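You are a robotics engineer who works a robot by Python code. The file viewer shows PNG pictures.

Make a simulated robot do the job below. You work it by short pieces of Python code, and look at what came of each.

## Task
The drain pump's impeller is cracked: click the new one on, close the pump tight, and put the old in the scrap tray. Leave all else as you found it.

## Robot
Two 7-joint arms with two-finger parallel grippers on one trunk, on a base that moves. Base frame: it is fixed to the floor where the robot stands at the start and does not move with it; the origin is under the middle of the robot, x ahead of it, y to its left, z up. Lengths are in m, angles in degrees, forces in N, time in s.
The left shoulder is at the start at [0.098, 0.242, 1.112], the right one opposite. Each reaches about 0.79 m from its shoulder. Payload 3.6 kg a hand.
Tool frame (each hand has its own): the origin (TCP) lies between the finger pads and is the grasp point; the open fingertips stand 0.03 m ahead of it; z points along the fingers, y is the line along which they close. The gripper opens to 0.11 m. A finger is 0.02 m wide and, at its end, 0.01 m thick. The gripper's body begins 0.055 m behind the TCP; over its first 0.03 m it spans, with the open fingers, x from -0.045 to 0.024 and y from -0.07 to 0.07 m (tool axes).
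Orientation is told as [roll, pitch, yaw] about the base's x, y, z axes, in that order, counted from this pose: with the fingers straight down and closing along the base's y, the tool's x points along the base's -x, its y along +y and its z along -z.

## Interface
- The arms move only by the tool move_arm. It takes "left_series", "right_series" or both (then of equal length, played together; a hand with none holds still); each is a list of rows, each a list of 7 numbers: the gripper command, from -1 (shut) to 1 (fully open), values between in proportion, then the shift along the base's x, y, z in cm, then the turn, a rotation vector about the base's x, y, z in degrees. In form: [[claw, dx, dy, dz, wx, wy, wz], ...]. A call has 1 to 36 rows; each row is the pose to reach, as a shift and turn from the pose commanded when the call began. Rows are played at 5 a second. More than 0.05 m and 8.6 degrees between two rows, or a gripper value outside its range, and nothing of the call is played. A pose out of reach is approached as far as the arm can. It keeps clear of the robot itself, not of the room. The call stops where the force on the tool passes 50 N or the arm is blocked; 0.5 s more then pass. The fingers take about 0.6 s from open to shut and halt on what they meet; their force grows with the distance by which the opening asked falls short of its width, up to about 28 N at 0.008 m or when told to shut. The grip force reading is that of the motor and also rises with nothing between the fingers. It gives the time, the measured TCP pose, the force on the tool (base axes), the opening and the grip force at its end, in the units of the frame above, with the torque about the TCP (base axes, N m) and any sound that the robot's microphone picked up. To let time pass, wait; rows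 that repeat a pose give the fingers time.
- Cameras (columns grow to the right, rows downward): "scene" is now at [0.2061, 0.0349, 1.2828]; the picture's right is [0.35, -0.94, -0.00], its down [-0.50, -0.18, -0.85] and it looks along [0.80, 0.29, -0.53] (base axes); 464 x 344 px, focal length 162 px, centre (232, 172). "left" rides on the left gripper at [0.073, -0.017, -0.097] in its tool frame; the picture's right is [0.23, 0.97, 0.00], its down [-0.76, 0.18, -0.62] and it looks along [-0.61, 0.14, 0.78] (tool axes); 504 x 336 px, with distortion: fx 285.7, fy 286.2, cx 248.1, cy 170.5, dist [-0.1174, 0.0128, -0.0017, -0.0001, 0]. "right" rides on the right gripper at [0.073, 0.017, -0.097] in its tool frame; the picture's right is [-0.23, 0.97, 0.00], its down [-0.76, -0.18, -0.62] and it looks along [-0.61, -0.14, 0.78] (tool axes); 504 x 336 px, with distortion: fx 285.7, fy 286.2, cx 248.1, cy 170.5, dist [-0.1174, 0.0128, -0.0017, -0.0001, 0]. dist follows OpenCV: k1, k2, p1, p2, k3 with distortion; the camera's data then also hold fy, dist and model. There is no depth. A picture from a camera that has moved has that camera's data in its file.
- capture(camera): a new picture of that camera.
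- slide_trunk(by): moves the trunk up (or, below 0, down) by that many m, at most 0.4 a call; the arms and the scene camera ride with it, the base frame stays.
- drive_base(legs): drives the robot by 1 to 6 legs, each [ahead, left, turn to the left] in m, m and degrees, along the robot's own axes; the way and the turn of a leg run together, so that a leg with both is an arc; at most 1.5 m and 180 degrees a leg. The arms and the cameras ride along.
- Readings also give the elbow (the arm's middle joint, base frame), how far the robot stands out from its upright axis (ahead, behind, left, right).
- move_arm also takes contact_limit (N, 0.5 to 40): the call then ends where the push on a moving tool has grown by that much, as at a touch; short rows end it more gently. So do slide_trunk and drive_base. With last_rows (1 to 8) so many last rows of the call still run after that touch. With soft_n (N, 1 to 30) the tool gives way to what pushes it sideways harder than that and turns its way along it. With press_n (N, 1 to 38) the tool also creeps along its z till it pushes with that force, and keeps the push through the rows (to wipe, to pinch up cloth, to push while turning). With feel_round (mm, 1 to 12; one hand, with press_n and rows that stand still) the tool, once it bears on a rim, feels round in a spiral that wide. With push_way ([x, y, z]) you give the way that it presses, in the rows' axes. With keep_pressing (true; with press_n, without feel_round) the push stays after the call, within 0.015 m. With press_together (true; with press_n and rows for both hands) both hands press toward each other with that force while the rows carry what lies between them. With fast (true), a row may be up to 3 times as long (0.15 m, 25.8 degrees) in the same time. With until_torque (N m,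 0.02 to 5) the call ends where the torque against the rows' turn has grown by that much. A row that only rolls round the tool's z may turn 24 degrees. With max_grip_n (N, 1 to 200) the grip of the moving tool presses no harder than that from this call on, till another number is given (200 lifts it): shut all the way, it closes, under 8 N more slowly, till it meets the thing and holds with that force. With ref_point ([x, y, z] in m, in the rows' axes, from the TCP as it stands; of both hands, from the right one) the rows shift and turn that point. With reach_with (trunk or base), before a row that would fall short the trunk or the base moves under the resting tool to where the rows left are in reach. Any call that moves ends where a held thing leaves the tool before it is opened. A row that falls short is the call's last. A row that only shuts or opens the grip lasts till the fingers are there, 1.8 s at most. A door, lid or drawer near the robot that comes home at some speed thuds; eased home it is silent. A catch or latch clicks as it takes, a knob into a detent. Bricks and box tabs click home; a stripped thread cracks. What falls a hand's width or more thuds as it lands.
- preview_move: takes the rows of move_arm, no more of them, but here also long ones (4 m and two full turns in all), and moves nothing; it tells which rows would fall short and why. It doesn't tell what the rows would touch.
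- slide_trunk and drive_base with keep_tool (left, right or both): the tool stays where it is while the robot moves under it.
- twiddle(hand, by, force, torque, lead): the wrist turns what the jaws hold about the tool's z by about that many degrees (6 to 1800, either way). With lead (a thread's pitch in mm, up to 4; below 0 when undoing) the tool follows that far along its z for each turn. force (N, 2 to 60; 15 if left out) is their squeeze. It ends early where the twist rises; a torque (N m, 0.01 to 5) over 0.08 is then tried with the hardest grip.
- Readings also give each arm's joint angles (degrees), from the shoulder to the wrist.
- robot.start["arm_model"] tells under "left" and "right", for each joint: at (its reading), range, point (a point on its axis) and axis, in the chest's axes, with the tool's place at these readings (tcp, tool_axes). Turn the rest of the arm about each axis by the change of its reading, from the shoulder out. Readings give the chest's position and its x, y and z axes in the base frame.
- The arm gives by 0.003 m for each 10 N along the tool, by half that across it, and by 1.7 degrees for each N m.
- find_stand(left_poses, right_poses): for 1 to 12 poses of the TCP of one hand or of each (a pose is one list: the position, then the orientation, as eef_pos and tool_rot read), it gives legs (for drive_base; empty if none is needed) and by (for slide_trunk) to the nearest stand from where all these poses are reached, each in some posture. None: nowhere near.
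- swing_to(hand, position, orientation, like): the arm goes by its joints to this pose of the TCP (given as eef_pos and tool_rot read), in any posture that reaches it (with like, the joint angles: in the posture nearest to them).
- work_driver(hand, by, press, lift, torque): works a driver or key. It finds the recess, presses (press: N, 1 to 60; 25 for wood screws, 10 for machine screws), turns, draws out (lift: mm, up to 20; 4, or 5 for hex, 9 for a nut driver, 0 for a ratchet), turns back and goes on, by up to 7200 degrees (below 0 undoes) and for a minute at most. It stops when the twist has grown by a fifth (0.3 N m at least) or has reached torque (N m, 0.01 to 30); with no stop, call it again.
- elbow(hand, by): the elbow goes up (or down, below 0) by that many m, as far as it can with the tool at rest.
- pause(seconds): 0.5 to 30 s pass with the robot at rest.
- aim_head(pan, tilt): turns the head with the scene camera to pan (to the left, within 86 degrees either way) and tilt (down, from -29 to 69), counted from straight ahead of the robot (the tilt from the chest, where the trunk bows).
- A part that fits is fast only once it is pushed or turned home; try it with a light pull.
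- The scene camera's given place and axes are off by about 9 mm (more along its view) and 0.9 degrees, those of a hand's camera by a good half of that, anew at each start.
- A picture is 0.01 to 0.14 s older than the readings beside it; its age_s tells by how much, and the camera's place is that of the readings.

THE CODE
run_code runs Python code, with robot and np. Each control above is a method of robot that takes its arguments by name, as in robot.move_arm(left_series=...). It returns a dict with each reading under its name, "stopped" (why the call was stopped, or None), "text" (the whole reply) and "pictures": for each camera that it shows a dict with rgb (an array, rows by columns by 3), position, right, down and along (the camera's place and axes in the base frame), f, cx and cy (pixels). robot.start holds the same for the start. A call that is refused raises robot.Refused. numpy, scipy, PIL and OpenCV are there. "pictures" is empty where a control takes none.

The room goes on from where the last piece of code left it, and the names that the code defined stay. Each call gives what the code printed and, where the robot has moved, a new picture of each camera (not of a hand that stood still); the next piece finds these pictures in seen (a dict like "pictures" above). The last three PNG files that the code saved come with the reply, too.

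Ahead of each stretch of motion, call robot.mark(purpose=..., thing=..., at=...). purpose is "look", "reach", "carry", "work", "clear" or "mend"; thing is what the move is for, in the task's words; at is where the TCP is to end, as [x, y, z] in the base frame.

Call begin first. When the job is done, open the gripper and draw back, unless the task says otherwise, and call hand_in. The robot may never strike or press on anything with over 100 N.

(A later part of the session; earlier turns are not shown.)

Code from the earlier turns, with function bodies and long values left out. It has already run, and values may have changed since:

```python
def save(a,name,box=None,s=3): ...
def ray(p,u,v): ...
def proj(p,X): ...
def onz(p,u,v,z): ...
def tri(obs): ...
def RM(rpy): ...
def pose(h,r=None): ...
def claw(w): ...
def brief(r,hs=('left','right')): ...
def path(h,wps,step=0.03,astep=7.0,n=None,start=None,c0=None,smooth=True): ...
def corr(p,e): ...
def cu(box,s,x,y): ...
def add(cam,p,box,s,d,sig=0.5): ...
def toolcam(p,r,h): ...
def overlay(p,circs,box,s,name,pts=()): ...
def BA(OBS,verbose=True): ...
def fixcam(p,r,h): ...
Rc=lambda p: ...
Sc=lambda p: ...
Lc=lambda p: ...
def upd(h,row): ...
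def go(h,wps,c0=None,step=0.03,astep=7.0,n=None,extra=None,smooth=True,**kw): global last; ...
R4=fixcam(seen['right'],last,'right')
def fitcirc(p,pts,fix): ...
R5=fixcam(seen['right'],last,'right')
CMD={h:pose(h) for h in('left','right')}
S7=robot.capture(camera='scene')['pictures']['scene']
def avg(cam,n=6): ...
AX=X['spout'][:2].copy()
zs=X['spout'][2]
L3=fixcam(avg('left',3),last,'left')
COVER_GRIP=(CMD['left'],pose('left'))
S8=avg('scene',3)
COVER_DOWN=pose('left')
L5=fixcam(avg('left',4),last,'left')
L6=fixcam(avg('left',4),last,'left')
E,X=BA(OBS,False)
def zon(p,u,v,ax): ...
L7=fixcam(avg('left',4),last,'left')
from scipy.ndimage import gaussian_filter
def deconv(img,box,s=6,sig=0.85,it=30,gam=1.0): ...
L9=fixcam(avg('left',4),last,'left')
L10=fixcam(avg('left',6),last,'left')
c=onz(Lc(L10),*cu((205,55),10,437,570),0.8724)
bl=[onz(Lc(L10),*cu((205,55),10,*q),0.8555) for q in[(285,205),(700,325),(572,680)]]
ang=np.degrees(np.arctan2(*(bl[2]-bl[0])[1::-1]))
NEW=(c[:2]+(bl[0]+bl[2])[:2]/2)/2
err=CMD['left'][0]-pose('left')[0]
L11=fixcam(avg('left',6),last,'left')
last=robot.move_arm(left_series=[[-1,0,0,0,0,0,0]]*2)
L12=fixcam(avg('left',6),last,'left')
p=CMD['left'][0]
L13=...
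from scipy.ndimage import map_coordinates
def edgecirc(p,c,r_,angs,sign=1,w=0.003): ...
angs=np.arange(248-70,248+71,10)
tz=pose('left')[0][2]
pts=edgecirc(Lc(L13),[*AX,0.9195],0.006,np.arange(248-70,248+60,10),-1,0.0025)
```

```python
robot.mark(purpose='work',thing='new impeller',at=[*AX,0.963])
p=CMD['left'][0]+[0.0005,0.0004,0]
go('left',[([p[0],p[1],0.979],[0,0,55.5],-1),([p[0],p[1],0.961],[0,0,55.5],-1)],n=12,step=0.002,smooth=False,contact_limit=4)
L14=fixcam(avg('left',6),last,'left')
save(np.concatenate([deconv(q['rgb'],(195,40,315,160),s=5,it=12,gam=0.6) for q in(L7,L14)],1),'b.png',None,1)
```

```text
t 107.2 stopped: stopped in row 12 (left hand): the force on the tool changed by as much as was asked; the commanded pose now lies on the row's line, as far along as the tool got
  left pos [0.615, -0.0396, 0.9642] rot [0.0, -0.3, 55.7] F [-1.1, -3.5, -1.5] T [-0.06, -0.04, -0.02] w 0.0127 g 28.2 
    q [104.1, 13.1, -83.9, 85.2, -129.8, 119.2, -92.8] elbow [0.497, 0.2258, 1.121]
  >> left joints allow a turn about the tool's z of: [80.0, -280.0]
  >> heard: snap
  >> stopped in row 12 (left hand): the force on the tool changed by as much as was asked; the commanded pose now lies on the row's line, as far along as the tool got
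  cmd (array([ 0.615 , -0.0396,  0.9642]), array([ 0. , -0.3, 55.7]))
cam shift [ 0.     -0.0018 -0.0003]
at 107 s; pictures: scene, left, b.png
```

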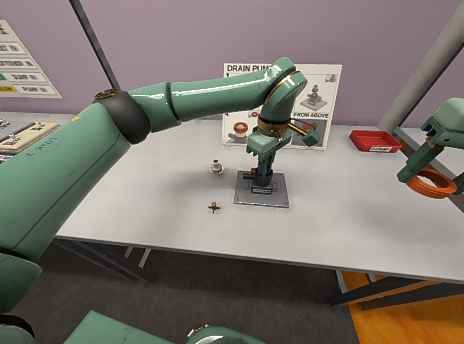

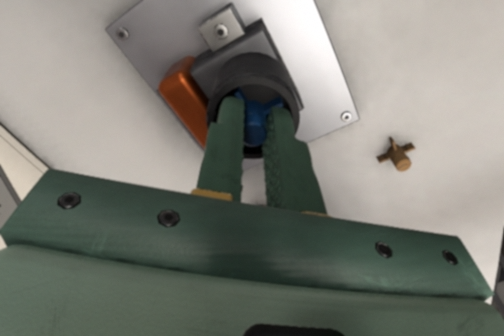

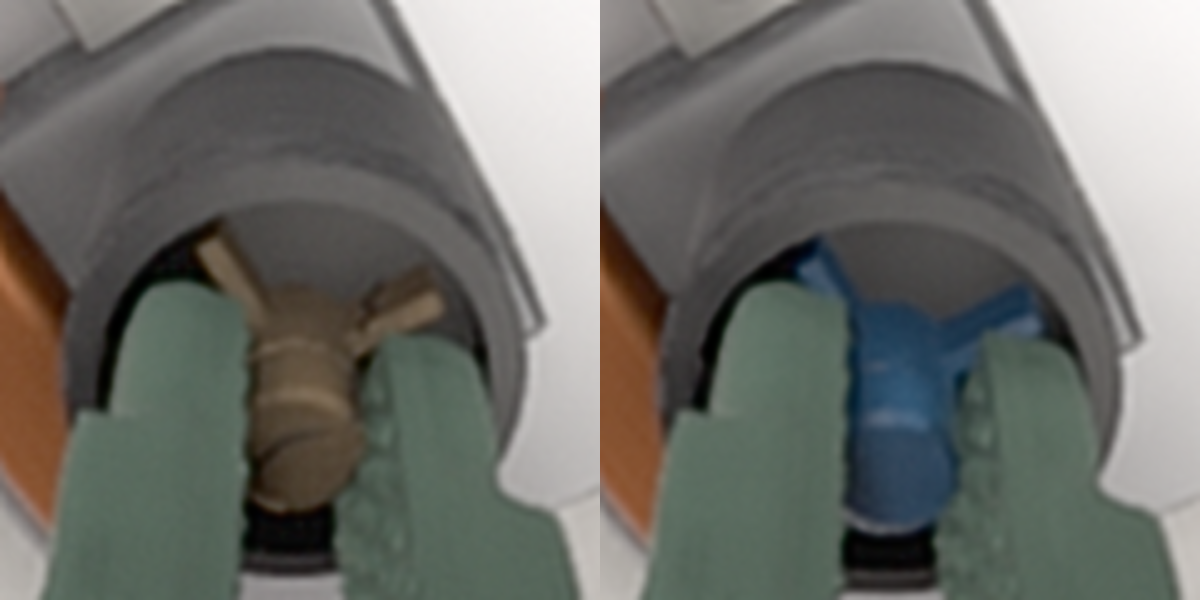

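```python
robot.mark(purpose='work',thing='new impeller',at=[*AX,0.964])
rows=[[-1,-0.02,-0.05,-0.15,0,0,0],[-1,-0.02,-0.05,-0.35,0,0,0]]
last=robot.move_arm(left_series=rows);upd('left',rows[-1]);brief(last,['left'])
rows=[[-1,0,0,0.25,0,0,0],[-1,0,0,0.42,0,0,0]]
last=robot.move_arm(left_series=rows);upd('left',rows[-1]);brief(last,['left'])
```

```text
t 107.9 stopped: None
  left pos [0.6149, -0.0396, 0.9642] rot [-0.1, -0.3, 55.7] F [-0.6, -2.7, 6.6] T [-0.02, 0.06, -0.02] w 0.0127 g 28.4 
    q [104.1, 13.0, -84.0, 85.2, -129.8, 119.1, -92.7] elbow [0.497, 0.2258, 1.121]
  >> left joints allow a turn about the tool's z of: [80.0, -280.0]
t 108.5 stopped: None
  left pos [0.6149, -0.0396, 0.9642] rot [0.0, -0.3, 55.7] F [1.4, -2.0, -2.2] T [-0.07, -0.05, 0.0] w 0.0127 g 27.6 
    q [104.2, 13.1, -84.0, 85.3, -129.7, 119.1, -92.6] elbow [0.4954, 0.2267, 1.1245]
  >> left joints allow a turn about the tool's z of: [80.0, -280.0]
at 109 s; pictures: scene
```

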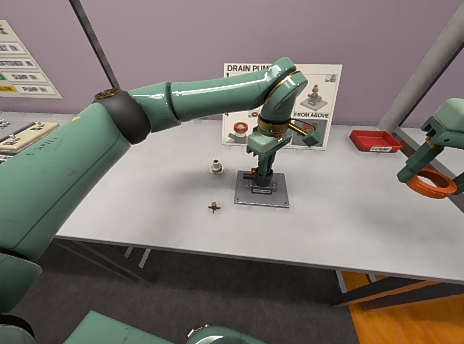

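```python
p=CMD['left'][0];cv=COVER_DOWN[0]
robot.mark(purpose='clear',thing='new impeller',at=[*AX,0.995])
last=robot.move_arm(left_series=[[claw(0.028),0,0,0,0,0,0]])
robot.mark(purpose='reach',thing='pump cover',at=list(cv))
go('left',[(p+[0,0,0.028],[0,0,55.5],claw(0.028)),([0.625,0.0,1.0],[0,0,55],claw(0.036)),([cv[0]-0.008,cv[1]-0.022,0.975],[0,0,55],claw(0.044)),(cv+[0,0,0.045],[0,0,55],claw(0.044)),(cv+[0.0004,0.0006,0],[0,0,55],claw(0.04))],step=0.025)
L15=fixcam(avg('left',4),last,'left');S15=avg('scene',3)
save(np.concatenate([deconv(q['rgb'],(195,50,315,175),s=3,it=8,gam=0.9) for q in(L3,L5,L15)],1),'a.png',None,1.2)
save(np.concatenate([q['rgb'][155:210,232:295] for q in(S8,S15)],1),'b.png',None,9)
```

```text
t 117.5 stopped: None
  left pos [0.6644, 0.1273, 0.9046] rot [-0.1, -0.1, 55.2] F [-0.3, 0.6, -0.1] T [0.01, -0.01, 0.01] w 0.0401 g 0.0 
    q [99.2, 34.3, -87.8, 85.9, -128.3, 109.4, -108.7] elbow [0.4605, 0.3368, 1.0969]
  >> left joints allow a turn about the tool's z of: [70.0, -300.0]
  cmd (array([0.6649, 0.1257, 0.9019]), array([ 0.,  0., 55.]))
cam shift [ 0.0013 -0.0006  0.001 ]
at 117 s; pictures: scene, left, a.png, b.png
```

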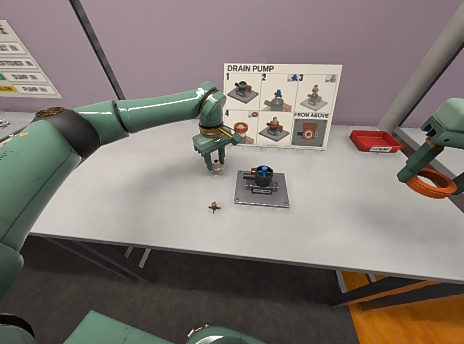

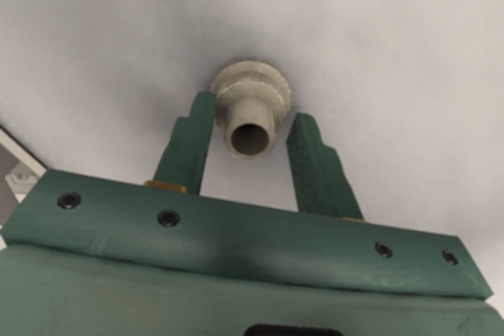

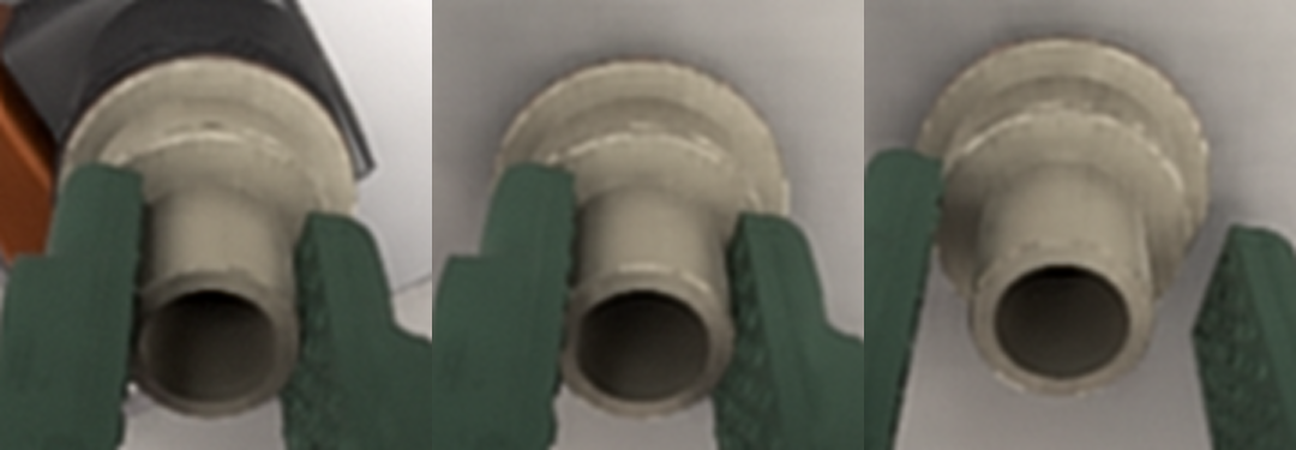

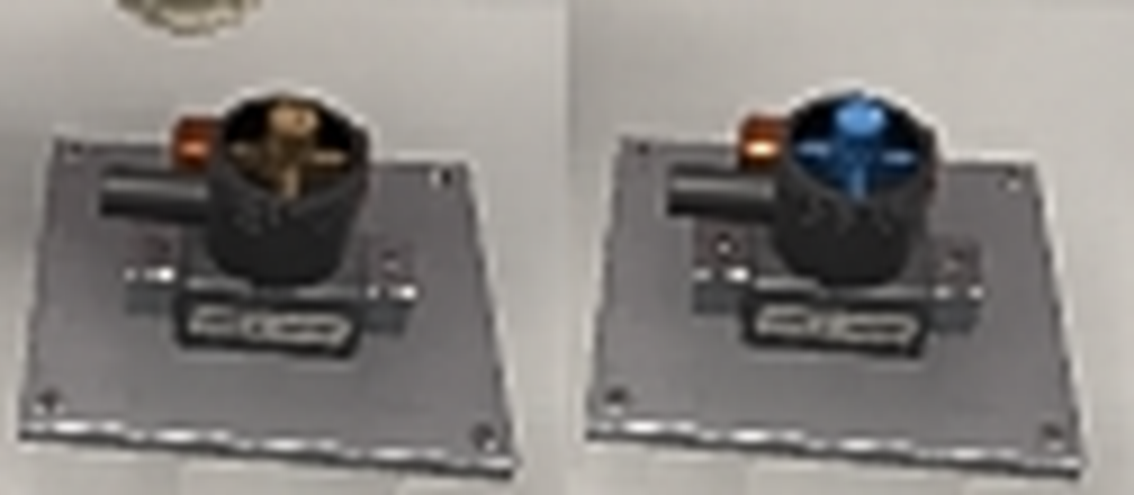

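```python
rows=[[claw(0.034),0.05,-0.2,-0.2,0,0,0],[-1,0.05,-0.2,-0.2,0,0,0],[-1,0.05,-0.2,-0.2,0,0,0]]
last=robot.move_arm(left_series=rows);upd('left',rows[-1]);brief(last,['left'])
L16=fixcam(avg('left',4),last,'left');COVER_REGRIP=pose('left')
if 0.02<last['left_gripper_width']<0.024:
    p=CMD['left'][0];g=COVER_GRIP[0][0]
    robot.mark(purpose='carry',thing='pump cover',at=list(g))
    go('left',[(p+[-0.001,-0.004,0.045],[0,0,55],-1),([0.648,0.07,1.012],[0,0,55],-1),([g[0]+0.005,g[1]+0.016,1.024],[0,0,55],-1),([g[0],g[1],1.014],[0,0,55],-1),([g[0],g[1],0.996],[0,0,55],-1)],step=0.025)
    L17=fixcam(avg('left',6),last,'left');S17=avg('scene',3)
    save(np.concatenate([deconv(q['rgb'],(195,30,315,175),s=3,it=8,gam=0.7) for q in(L3,L16,L17)],1),'a.png',None,1.3)
    save(S17['rgb'],'b.png',(225,140,300,210),12)
```

```text
t 118.3 stopped: None
  left pos [0.6648, 0.1257, 0.9027] rot [-0.1, -0.1, 55.2] F [0.4, 0.5, 3.1] T [-0.03, 0.0, 0.01] w 0.0223 g 27.9 
    q [99.1, 34.1, -87.8, 85.7, -128.3, 109.3, -108.6] elbow [0.4619, 0.3321, 1.096]
  >> left joints allow a turn about the tool's z of: [70.0, -300.0]
cam shift [ 0.0004 -0.0009  0.0005]
t 121.6 stopped: None
  left pos [0.6138, -0.0344, 0.9964] rot [0.0, -0.1, 55.3] F [0.1, -0.6, 0.0] T [0.01, 0.0, 0.0] w 0.0223 g 27.6 
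    q [108.2, 13.4, -83.4, 84.6, -127.4, 121.7, -95.1] elbow [0.4971, 0.2282, 1.1428]
  >> left joints allow a turn about the tool's z of: [80.0, -280.0]
  cmd (array([ 0.6148, -0.0372,  0.996 ]), array([ 0.,  0., 55.]))
cam shift [ 0.0002 -0.0016  0.0003]
at 122 s; pictures: scene, left, a.png, b.png
```

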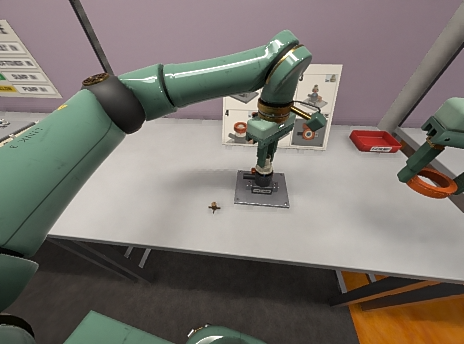

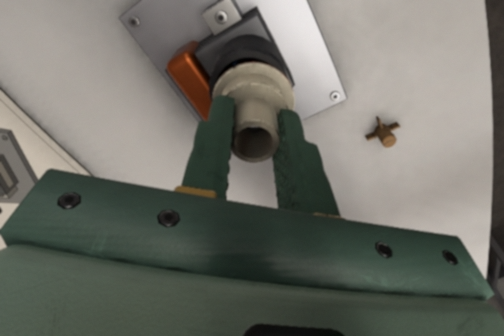

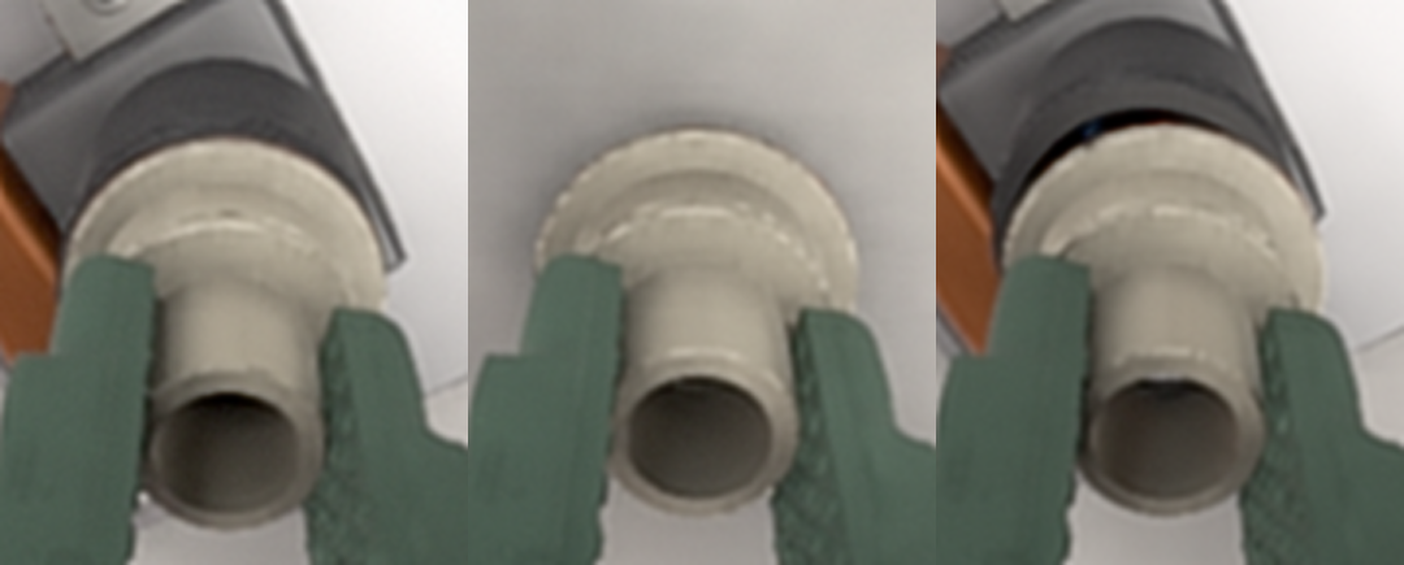

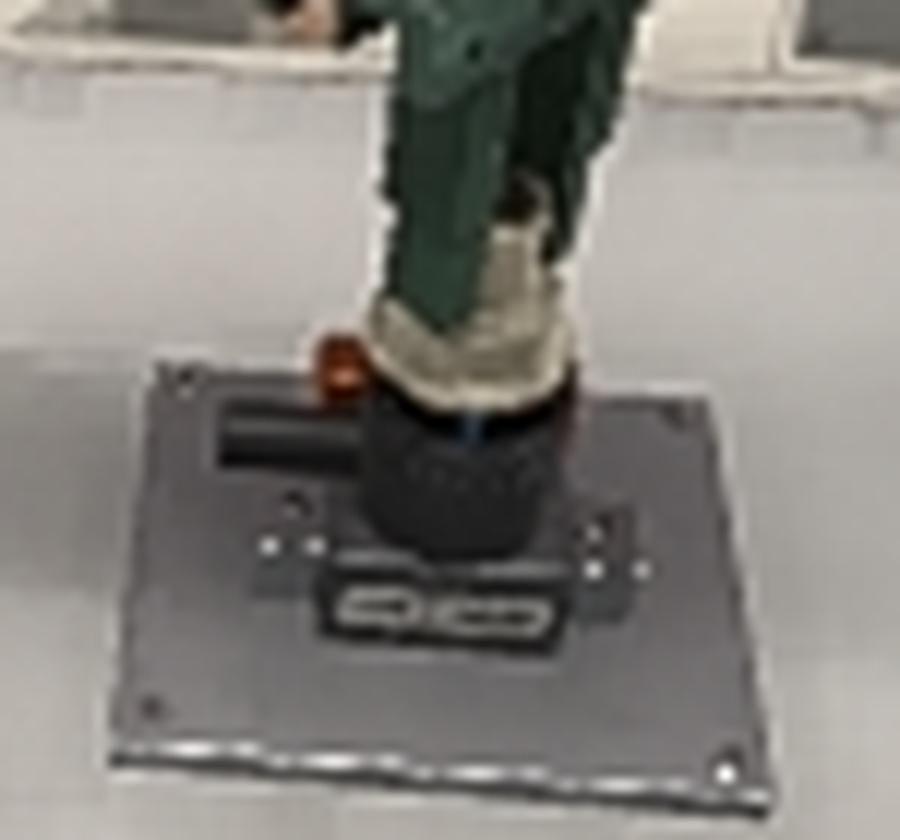

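```python
angs=np.arange(248-50,248+41,10)
pts=edgecirc(Lc(L17),[*AX,0.931],0.021,angs,1,0.002)
print('rim',fitcirc(Lc(L17),pts,dict(z=0.931,r=0.021)))
for n_,q in(('L3',L3),('L13',L13),('L14',L14),('L17',L17)):
    pts=edgecirc(Lc(q),[*AX,0.895],0.025,np.arange(248-50,248+31,10),1,0.003)
    print(n_,'foot',fitcirc(Lc(q),pts,dict(z=0.895,r=0.025)))
for n_,q,dz in(('L3',L3,0),('L17',L17,0.9964-0.9841-0.0008)):
    c=onz(Lc(q),254,146 if n_=='L3' else 142,zs+dz)
    pts=edgecirc(Lc(q),c,0.0085,np.arange(0,360,15),1,0.0015)
    print(n_,'bore',fitcirc(Lc(q),pts,dict(z=zs+dz)))
    pts=edgecirc(Lc(q),[c[0],c[1],0.935+dz],0.024,np.arange(248-70,248+51,10),-1,0.003)
    print(n_,'flange',fitcirc(Lc(q),pts,dict(z=0.935+dz)),fitcirc(Lc(q),pts,dict(z=0.935+dz,r=0.024)))
```

```text
rim ({'x': 0.6143, 'y': -0.036}, 0.00122)
L3 foot ({'x': 0.6138, 'y': -0.037}, 0.00146)
L13 foot ({'x': 0.6129, 'y': -0.0365}, 0.00126)
L14 foot ({'x': 0.6146, 'y': -0.0384}, 0.00123)
L17 foot ({'x': 0.6142, 'y': -0.0368}, 0.00141)
L3 bore ({'x': 0.6144, 'y': -0.0367, 'r': 0.0086}, 0.00063)
L3 flange ({'x': 0.6146, 'y': -0.0375, 'r': 0.024}, 0.00014) ({'x': 0.6146, 'y': -0.0375}, 0.00014)
L17 bore ({'x': 0.6136, 'y': -0.0339, 'r': 0.0086}, 0.0005)
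L17 flange ({'x': 0.6146, 'y': -0.0318, 'r': 0.0267}, 0.00148) ({'x': 0.613, 'y': -0.0345}, 0.00252)
at 122 s; pictures: none, as the robot has not moved
```

```python
p=CMD['left'][0]+[0.0008,-0.0019,0]
go('left',[([p[0],p[1],0.9895],[0,0,55],-1)],n=3)
L18=fixcam(avg('left',6),last,'left')
def covoff(q):
    dz=pose('left')[0][2]-0.9841-0.0008
    pts=edgecirc(Lc(q),[*AX,0.895],0.025,np.arange(248-50,248+31,10),1,0.003)
    f=fitcirc(Lc(q),pts,dict(z=0.895,r=0.025))[0]
    c=onz(Lc(q),254,142,zs+dz)
    b=fitcirc(Lc(q),edgecirc(Lc(q),c,0.0085,np.arange(0,360,15),1,0.0015),dict(z=zs+dz))[0]
    print(f,b,'offset from as found',np.array([b['x']-f['x']-0.0006,b['y']-f['y']-0.0003]))
covoff(L18)
save(np.concatenate([deconv(q['rgb'],(195,30,315,175),s=3,it=8,gam=0.7) for q in(L3,L18)],1),'a.png',None,1.6)
```

```text
t 122.5 stopped: None
  left pos [0.6136, -0.0349, 0.991] rot [-0.2, 0.0, 55.1] F [0.1, 0.9, 0.2] T [-0.05, 0.0, 0.0] w 0.0223 g 27.9 
    q [107.4, 13.2, -83.6, 84.6, -127.7, 121.0, -94.6] elbow [0.497, 0.2259, 1.1414]
  >> left joints allow a turn about the tool's z of: [80.0, -280.0]
  cmd (array([ 0.6156, -0.0391,  0.9895]), array([ 0.,  0., 55.]))
cam shift [-0.0002 -0.0002  0.0009]
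{'x': 0.6132, 'y': -0.0353} {'x': 0.6133, 'y': -0.0344, 'r': 0.0087} offset from as found [-0.0005  0.0006]
at 123 s; pictures: scene, left, a.png
```

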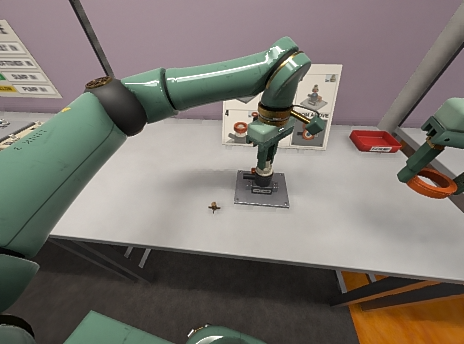

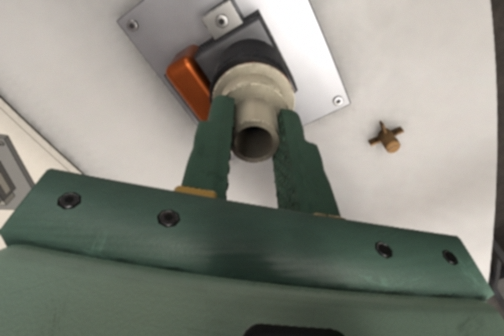

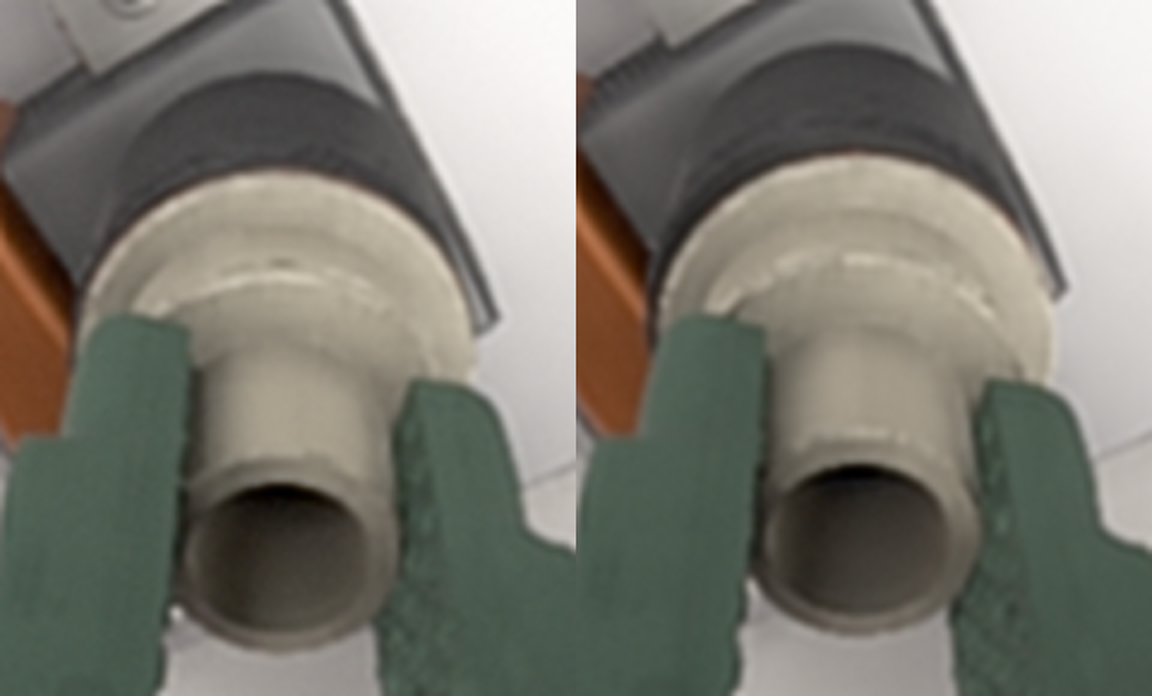

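```python
p=CMD['left'][0]+[0.0005,-0.0005,0]
go('left',[([p[0],p[1],0.988],[0,0,55],-1),([p[0],p[1],0.979],[0,0,55],-1)],n=7,step=0.0015,smooth=False,contact_limit=5)
L19=fixcam(avg('left',6),last,'left');covoff(L19)
save(np.concatenate([deconv(q['rgb'],(195,30,315,175),s=3,it=8,gam=0.7) for q in(L3,L19)],1),'a.png',None,1.6)
```

```text
t 124.4 stopped: stopped in row 7 (left hand): the force on the tool changed by as much as was asked; the commanded pose now lies on the row's line, as far along as the tool got
  left pos [0.6162, -0.0382, 0.9856] rot [-0.2, 0.0, 55.1] F [-0.1, 0.2, 1.6] T [-0.02, -0.01, 0.03] w 0.0223 g 27.7 
    q [106.9, 12.9, -83.9, 84.1, -127.8, 120.3, -94.5] elbow [0.4967, 0.2266, 1.1377]
  >> left joints allow a turn about the tool's z of: [80.0, -280.0]
  >> stopped in row 7 (left hand): the force on the tool changed by as much as was asked; the commanded pose now lies on the row's line, as far along as the tool got
  cmd (array([ 0.6162, -0.0382,  0.9856]), array([-0.2,  0. , 55.1]))
cam shift [ 0.0002 -0.0022  0.0001]
{'x': 0.6142, 'y': -0.0372} {'x': 0.6159, 'y': -0.0378, 'r': 0.0087} offset from as found [ 0.0011 -0.0009]
at 124 s; pictures: scene, left, a.png
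```

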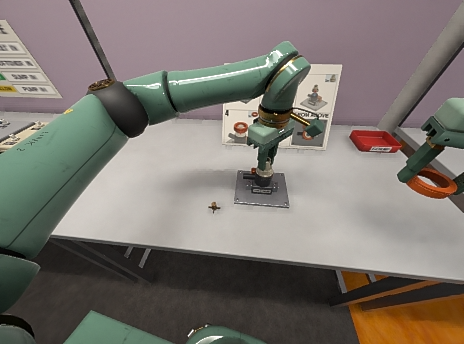

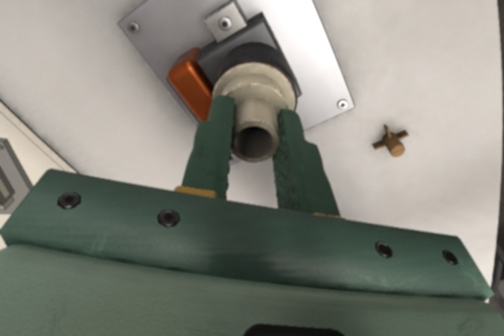

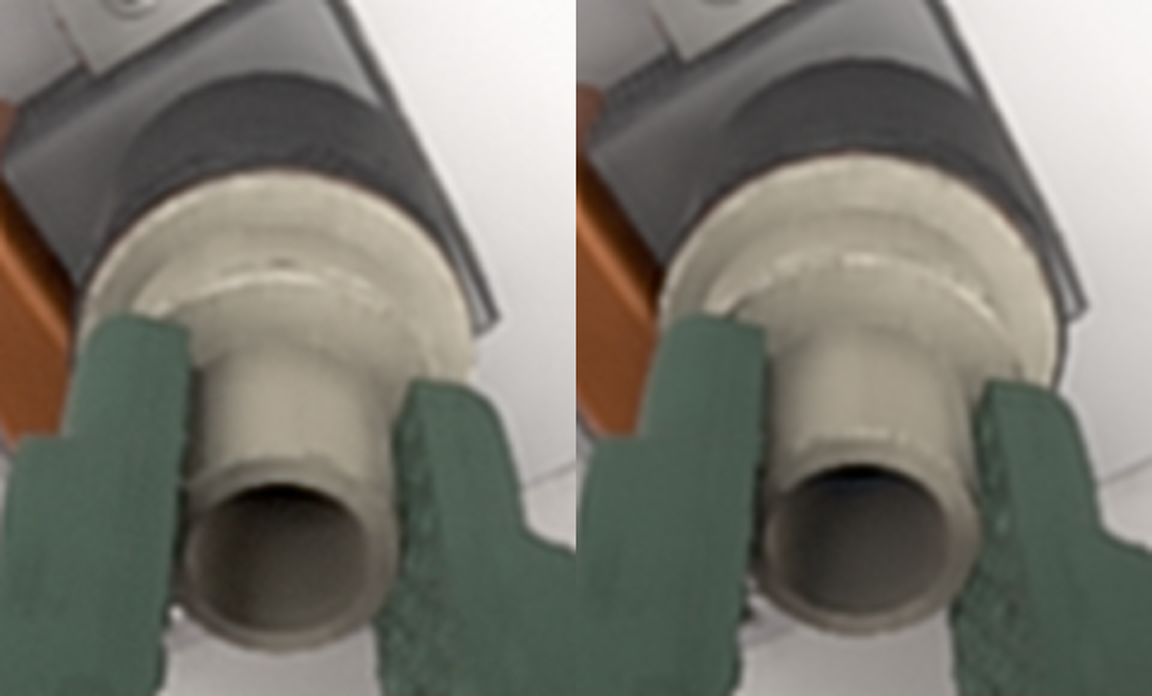

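```python
robot.mark(purpose='work',thing='pump cover',at=[0.6153,-0.0377,0.985])
rows=[[-1,-0.09,0.05,0,0,0,0],[-1,-0.1,0.055,-0.12,0,0,0]]
last=robot.move_arm(left_series=rows);upd('left',rows[-1]);brief(last,['left'])
L20=fixcam(avg('left',6),last,'left');covoff(L20)
save(np.concatenate([deconv(q['rgb'],(195,30,315,175),s=3,it=8,gam=0.7) for q in(L3,L20)],1),'a.png',None,1.6)
save(deconv(L11['rgb'],(0,0,150,60),s=6,it=8,gam=0.7),'b.png',None,1)
```

```text
t 124.9 stopped: None
  left pos [0.6147, -0.0369, 0.9839] rot [-0.3, 0.1, 55.1] F [1.0, 0.8, 3.4] T [-0.06, 0.0, 0.04] w 0.0223 g 27.6 
    q [106.8, 13.3, -83.8, 84.9, -127.8, 120.2, -94.1] elbow [0.4959, 0.2259, 1.1373]
  >> left joints allow a turn about the tool's z of: [80.0, -280.0]
cam shift [ 0.001  -0.0017 -0.0012]
{'x': 0.6145, 'y': -0.0375} {'x': 0.6144, 'y': -0.0365, 'r': 0.0086} offset from as found [-0.0007  0.0007]
at 125 s; pictures: scene, a.png, b.png
```

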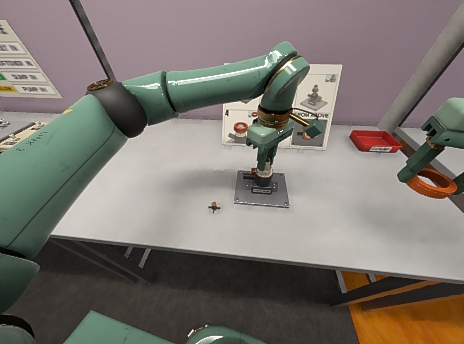

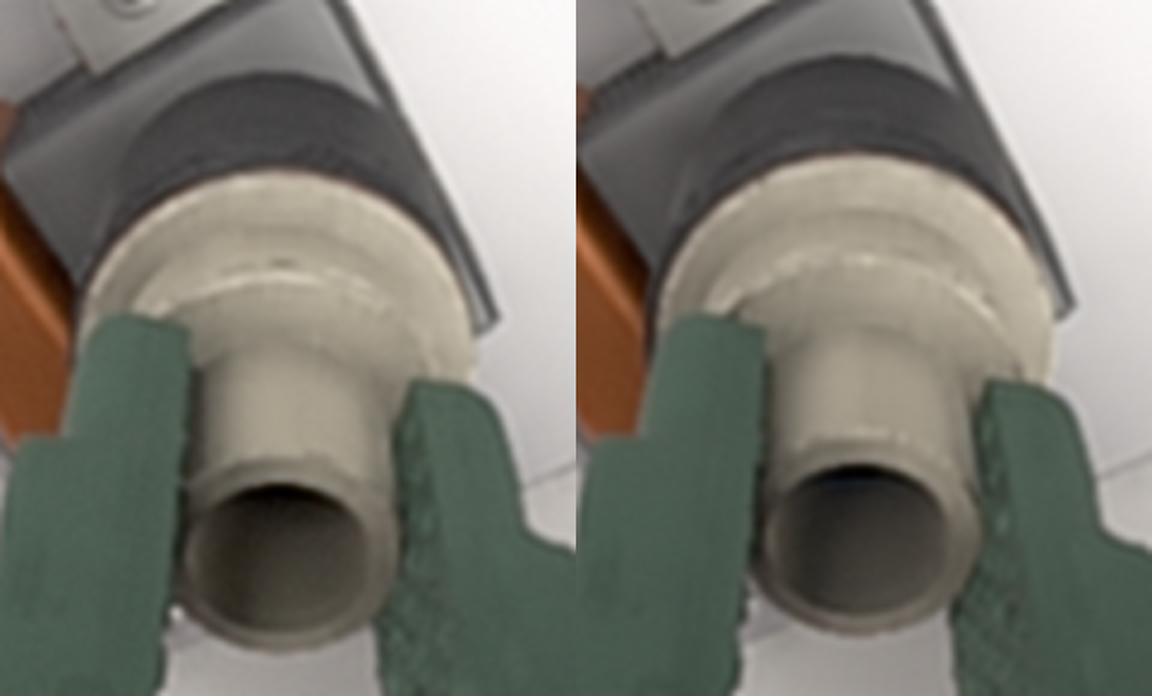

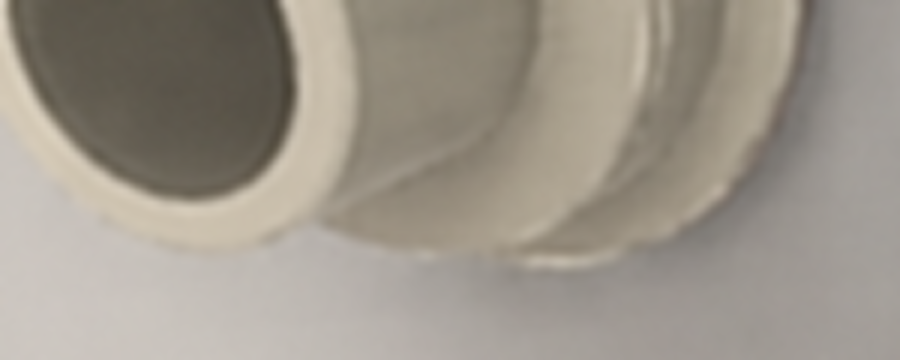

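```python
p=CMD['left'][0]
lrows=path('left',[(p+[0,0,0.04],[0,0,55],claw(0.042)),(p+[-0.02,0.035,0.065],[0,0,52],claw(0.05)),([0.47,0.2,1.1],[0,0,25],claw(0.08))],start=CMD['left'],step=0.028)
CMD['right']=pose('right')
rt=np.array([0.6149,-0.0372])
rrows=path('right',[([rt[0]-0.008,rt[1]-0.028,1.04],[0,0,-12],-1),([*rt,1.03],[0,0,-12],-1),([*rt,1.012],[0,0,-12],-1)],start=CMD['right'],step=0.025)
rrows=[[-1,0,0,0,0,0,0]]*3+rrows
lrows+= [lrows[-1]]*(len(rrows)-len(lrows));print(len(lrows),len(rrows))
pv=robot.preview_move(left_series=lrows,right_series=rrows)['text'];print(pv)
if 'short' not in pv:
    robot.mark(purpose='clear',thing='pump cover',at=[0.47,0.2,1.1])
    robot.move_arm(left_series=[[claw(0.042),0,0,0,0,0,0]])
    robot.mark(purpose='carry',thing='pump ring',at=[*rt,0.963])
    last=robot.move_arm(left_series=lrows,right_series=rrows);upd('left',lrows[-1]);upd('right',rrows[-1]);brief(last)
    R9=fixcam(avg('right',4),last,'right');S18=avg('scene',3)
    overlay(Rc(R9),[([*AX,zs],0.0115),([*AX,zs],0.0085),([*pose('right')[0][:2],pose('right')[0][2]-0.016],0.0195)],(165,45,335,205),6,'a.png',[X[k] for k in X if len(k)==3])
    save(np.concatenate([q['rgb'][135:210,232:295] for q in(S7,S18)],1),'b.png',None,9)
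```

```text
20 20
every row is in reach
t 130.4 stopped: None
  left pos [0.4675, 0.2007, 1.1002] rot [0.1, 0.0, 24.8] F [0.4, -0.2, -0.2] T [-0.03, -0.02, 0.01] w 0.0794 g 0.0 
    q [129.5, 61.3, -83.1, 124.1, -112.7, 136.4, -138.7] elbow [0.3425, 0.4422, 1.194]
  right pos [0.6162, -0.0372, 1.0119] rot [0.1, -0.1, -11.8] F [-0.9, 0.6, 0.2] T [-0.01, 0.01, 0.02] w 0.0565 g 27.3 
    q [125.8, 3.5, -105.9, 75.8, -94.6, 99.3, -131.2] elbow [0.4796, -0.2925, 1.2255]
  >> left joints allow a turn about the tool's z of: [30.0, -320.0]
  >> right joints allow a turn about the tool's z of: [300.0, -40.0]
cam shift [-0.0006 -0.0012 -0.0011]
at 130 s; pictures: scene, right, left, a.png, b.png
```

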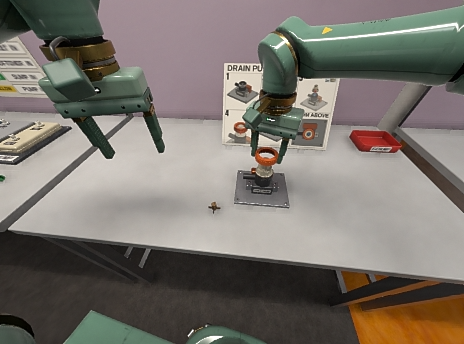

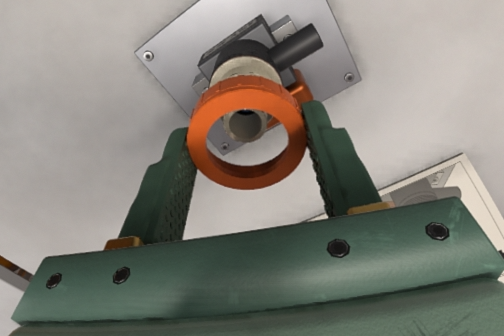

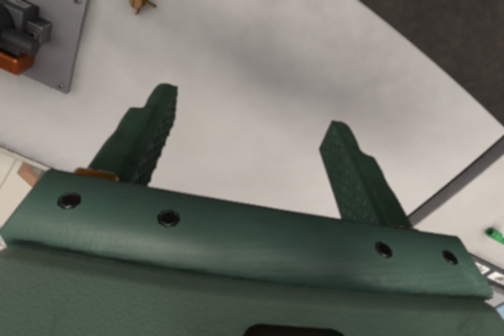

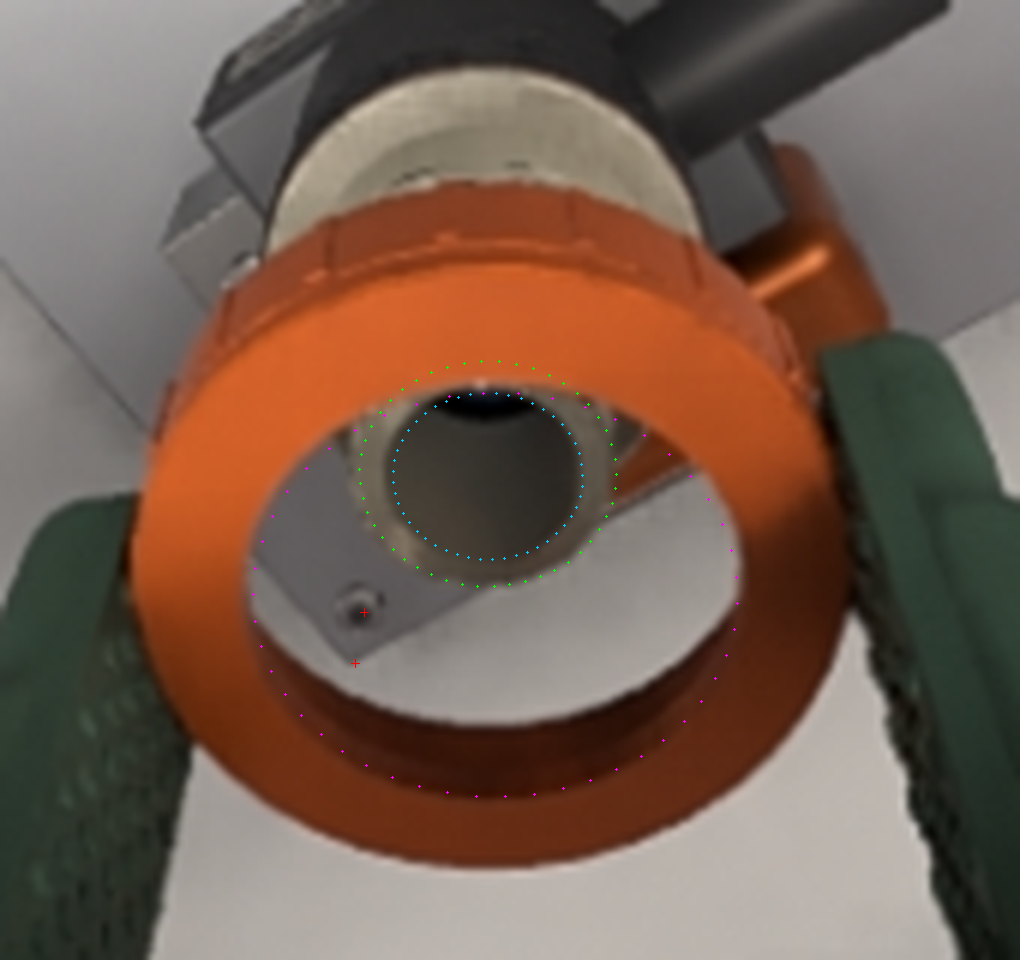

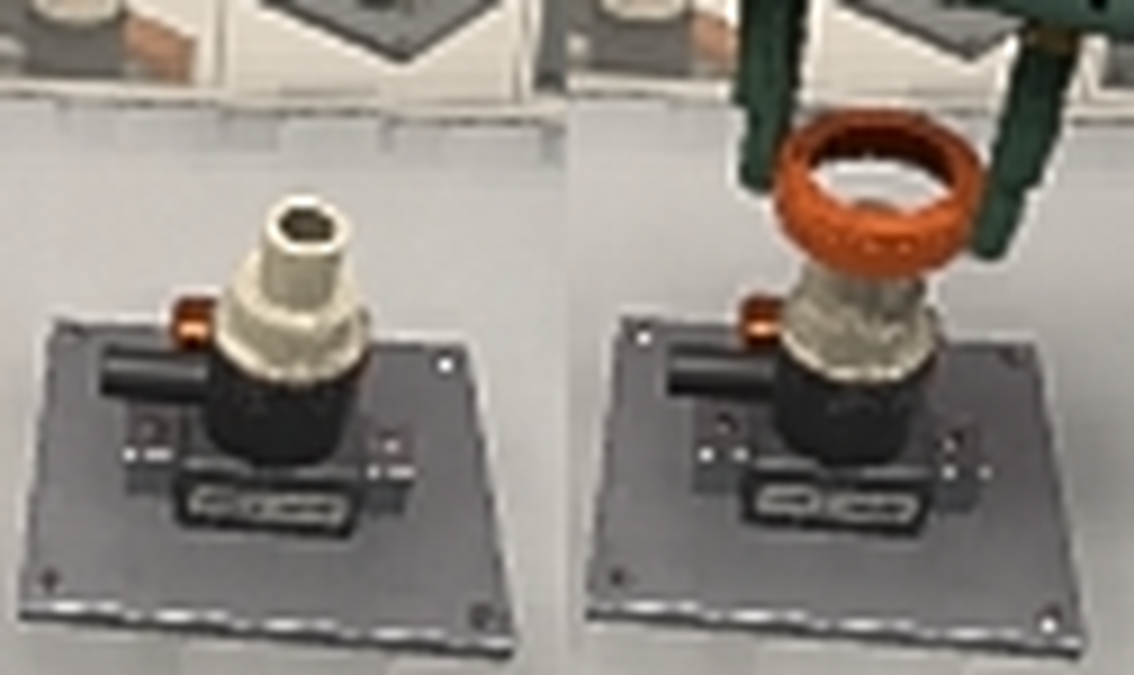

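```python
p=CMD['right'][0]+[-0.0003,-0.0005,0]
go('right',[([p[0],p[1],0.9745],[0,0,-12],-1)],step=0.01)
R10=fixcam(avg('right',4),last,'right')
def ringoff(q,tz):
    c=onz(Rc(q),247,143,tz-0.016)
    a=fitcirc(Rc(q),[cu((165,45),6,*k) for k in[(490,381),(742,565),(495,797),(246,595),(330,437),(650,435)]],dict(z=tz-0.016))[0]
    b=fitcirc(Rc(q),edgecirc(Rc(q),[*AX,zs],0.0085,np.arange(0,360,15),1,0.002),dict(z=zs))
    print('ring',a,'spout',b,'ring-spout',round(a['x']-b[0]['x'],4),round(a['y']-b[0]['y'],4))
ringoff(R5,0.969);ringoff(R10,pose('right')[0][2])
save(np.concatenate([q['rgb'][45:210,170:330] for q in(R5,R10)],1),'a.png',None,4)
```

```text
t 132.0 stopped: None
  right pos [0.6144, -0.0364, 0.9746] rot [0.1, -0.1, -11.7] F [-0.5, -0.1, -1.0] T [0.01, -0.01, 0.03] w 0.0565 g 27.3 
    q [121.9, 3.9, -107.1, 78.0, -96.4, 95.1, -127.7] elbow [0.4883, -0.2966, 1.206]
  >> right joints allow a turn about the tool's z of: [300.0, -40.0]
  cmd (array([ 0.6146, -0.0377,  0.9745]), array([  0.,   0., -12.]))
cam shift [-0.0022 -0.0001  0.0004]
ring {'x': 0.6144, 'y': -0.0366, 'r': 0.0199} spout ({'x': 0.6153, 'y': -0.0376, 'r': 0.009}, 0.00016) ring-spout -0.0009 0.001
ring {'x': 0.614, 'y': -0.0364, 'r': 0.0199} spout ({'x': 0.6144, 'y': -0.0367, 'r': 0.009}, 0.00012) ring-spout -0.0004 0.0003
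at 132 s; pictures: scene, right, a.png
```

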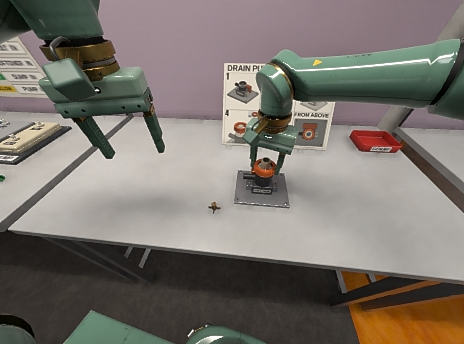

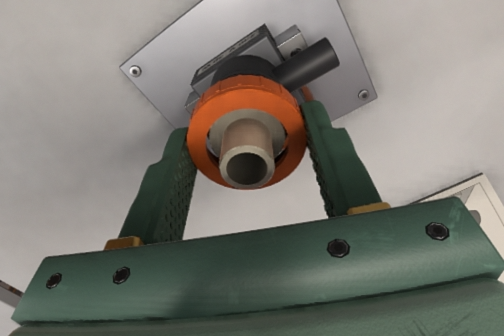

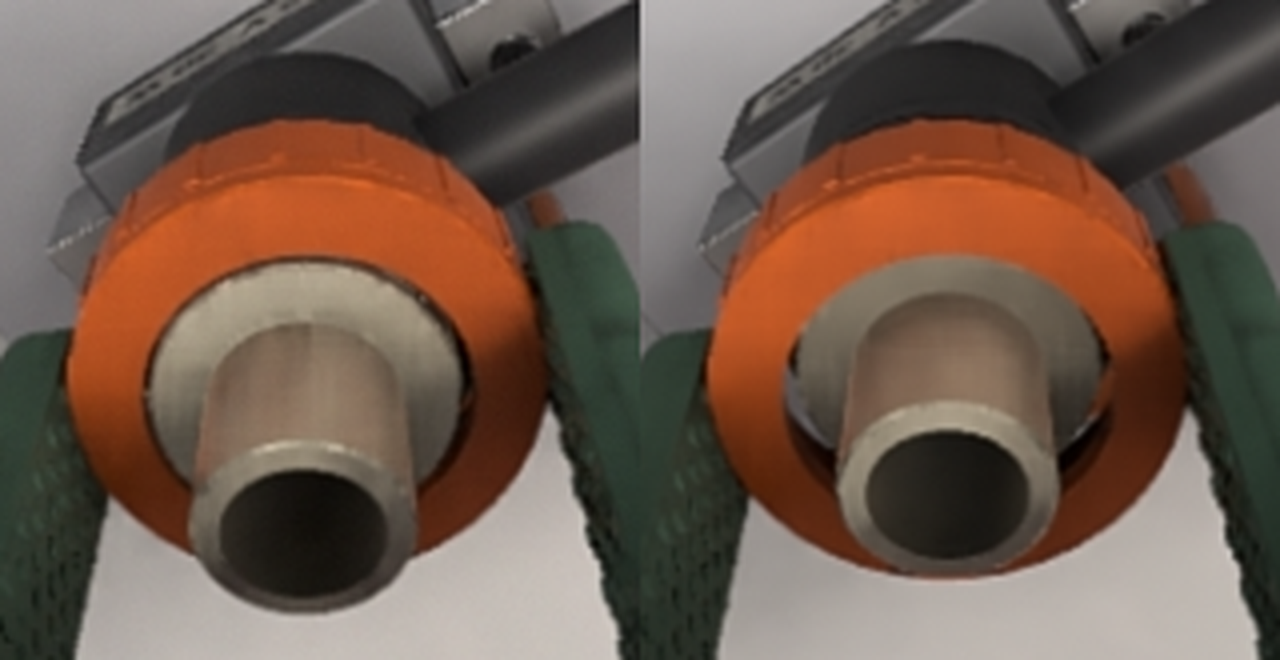

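```python
p=CMD['right'][0]
go('right',[([p[0],p[1],0.958],[0,0,-12],-1)],n=9,smooth=False,contact_limit=4)
R11=fixcam(avg('right',4),last,'right');ringoff(R11,pose('right')[0][2])
save(np.concatenate([q['rgb'][45:225,170:330] for q in(R4,R11)],1),'a.png',None,4)
```

```text
t 134.0 stopped: stopped in row 7 (right hand): the force on the tool changed by as much as was asked; the commanded pose now lies on the row's line, as far along as the tool got
  right pos [0.6161, -0.0371, 0.9638] rot [0.4, -0.3, -11.7] F [-0.1, 0.8, -0.7] T [-0.01, -0.05, -0.03] w 0.0565 g 27.4 
    q [120.9, 4.2, -107.3, 78.6, -97.0, 93.7, -126.7] elbow [0.4918, -0.2954, 1.2008]
  >> right joints allow a turn about the tool's z of: [320.0, -40.0]
  >> stopped in row 7 (right hand): the force on the tool changed by as much as was asked; the commanded pose now lies on the row's line, as far along as the tool got
  cmd (array([ 0.6161, -0.0371,  0.9638]), array([  0.4,  -0.3, -11.7]))
cam shift [-0.0008  0.0006 -0.001 ]
ring {'x': 0.6158, 'y': -0.037, 'r': 0.0199} spout ({'x': 0.6157, 'y': -0.0371, 'r': 0.009}, 0.00012) ring-spout 0.0001 0.0001
at 134 s; pictures: scene, right, a.png
```

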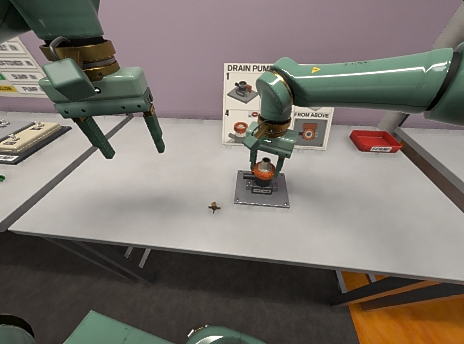

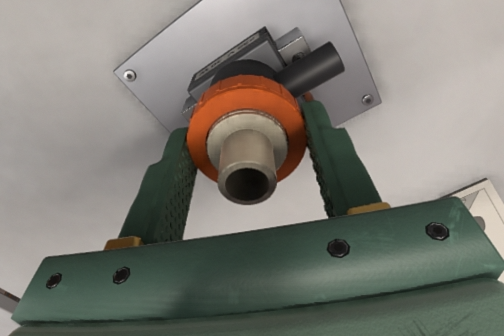

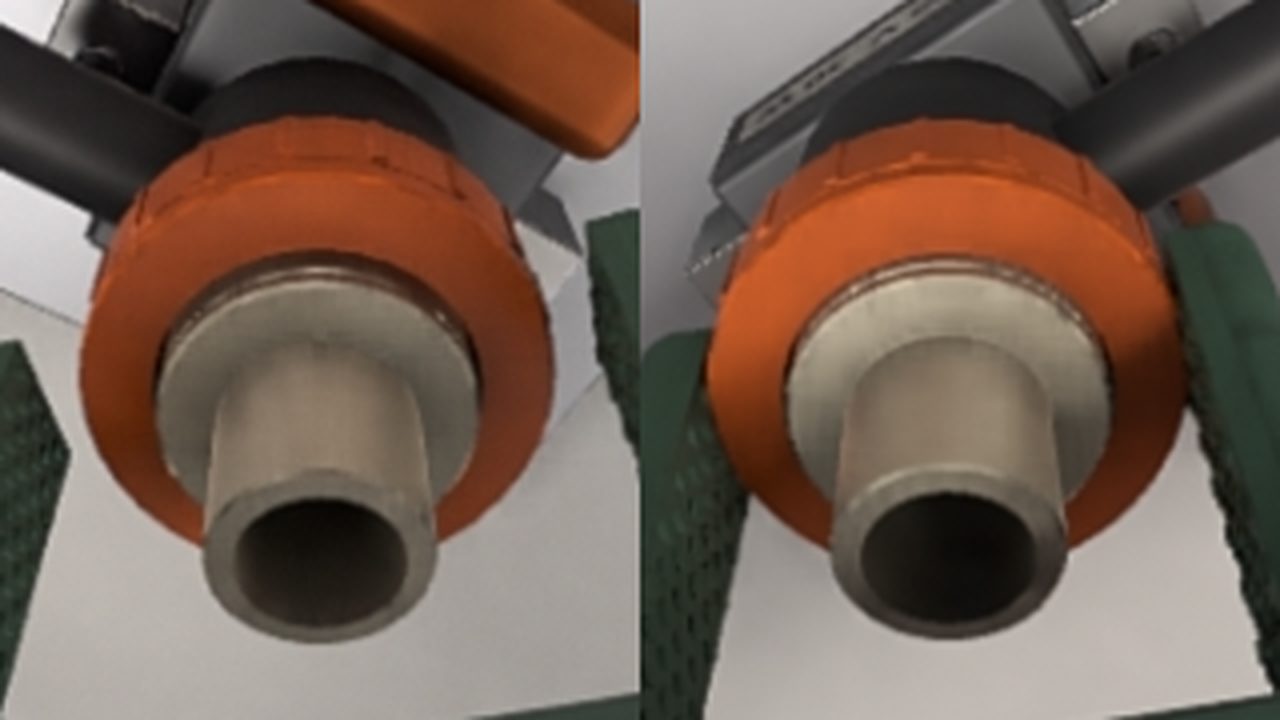

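```python
robot.mark(purpose='work',thing='pump ring',at=[*AX,0.958])
rows=[[-1,0,0,0,0,0,-a] for a in(0,4,12,22,34,46,58,70,82,94,106,115,120)]
last=robot.move_arm(right_series=rows,press_n=4,until_torque=0.25);brief(last,['right']);CMD['right']=pose('right')
R12=fixcam(avg('right',4),last,'right');ringoff(R12,pose('right')[0][2])
save(np.concatenate([q['rgb'][45:225,170:330] for q in(R4,R12)],1),'a.png',None,4)
```

```text
t 137.0 stopped: None
  right pos [0.6144, -0.0378, 0.9634] rot [0.3, -0.1, -131.9] F [-0.8, -0.6, 6.7] T [-0.09, -0.05, 0.03] w 0.0565 g 27.7 
    q [118.4, 4.5, -104.1, 78.2, -101.8, 97.5, -7.2] elbow [0.4928, -0.2968, 1.1888]
  >> right joints allow a turn about the tool's z of: [200.0, -160.0]
cam shift [-0.002  -0.0001  0.0013]
ring {'x': 0.6147, 'y': -0.0375, 'r': 0.0199} spout ({'x': 0.6134, 'y': -0.0378, 'r': 0.0089}, 0.00024) ring-spout 0.0013 0.0003
at 137 s; pictures: scene, right, a.png
```

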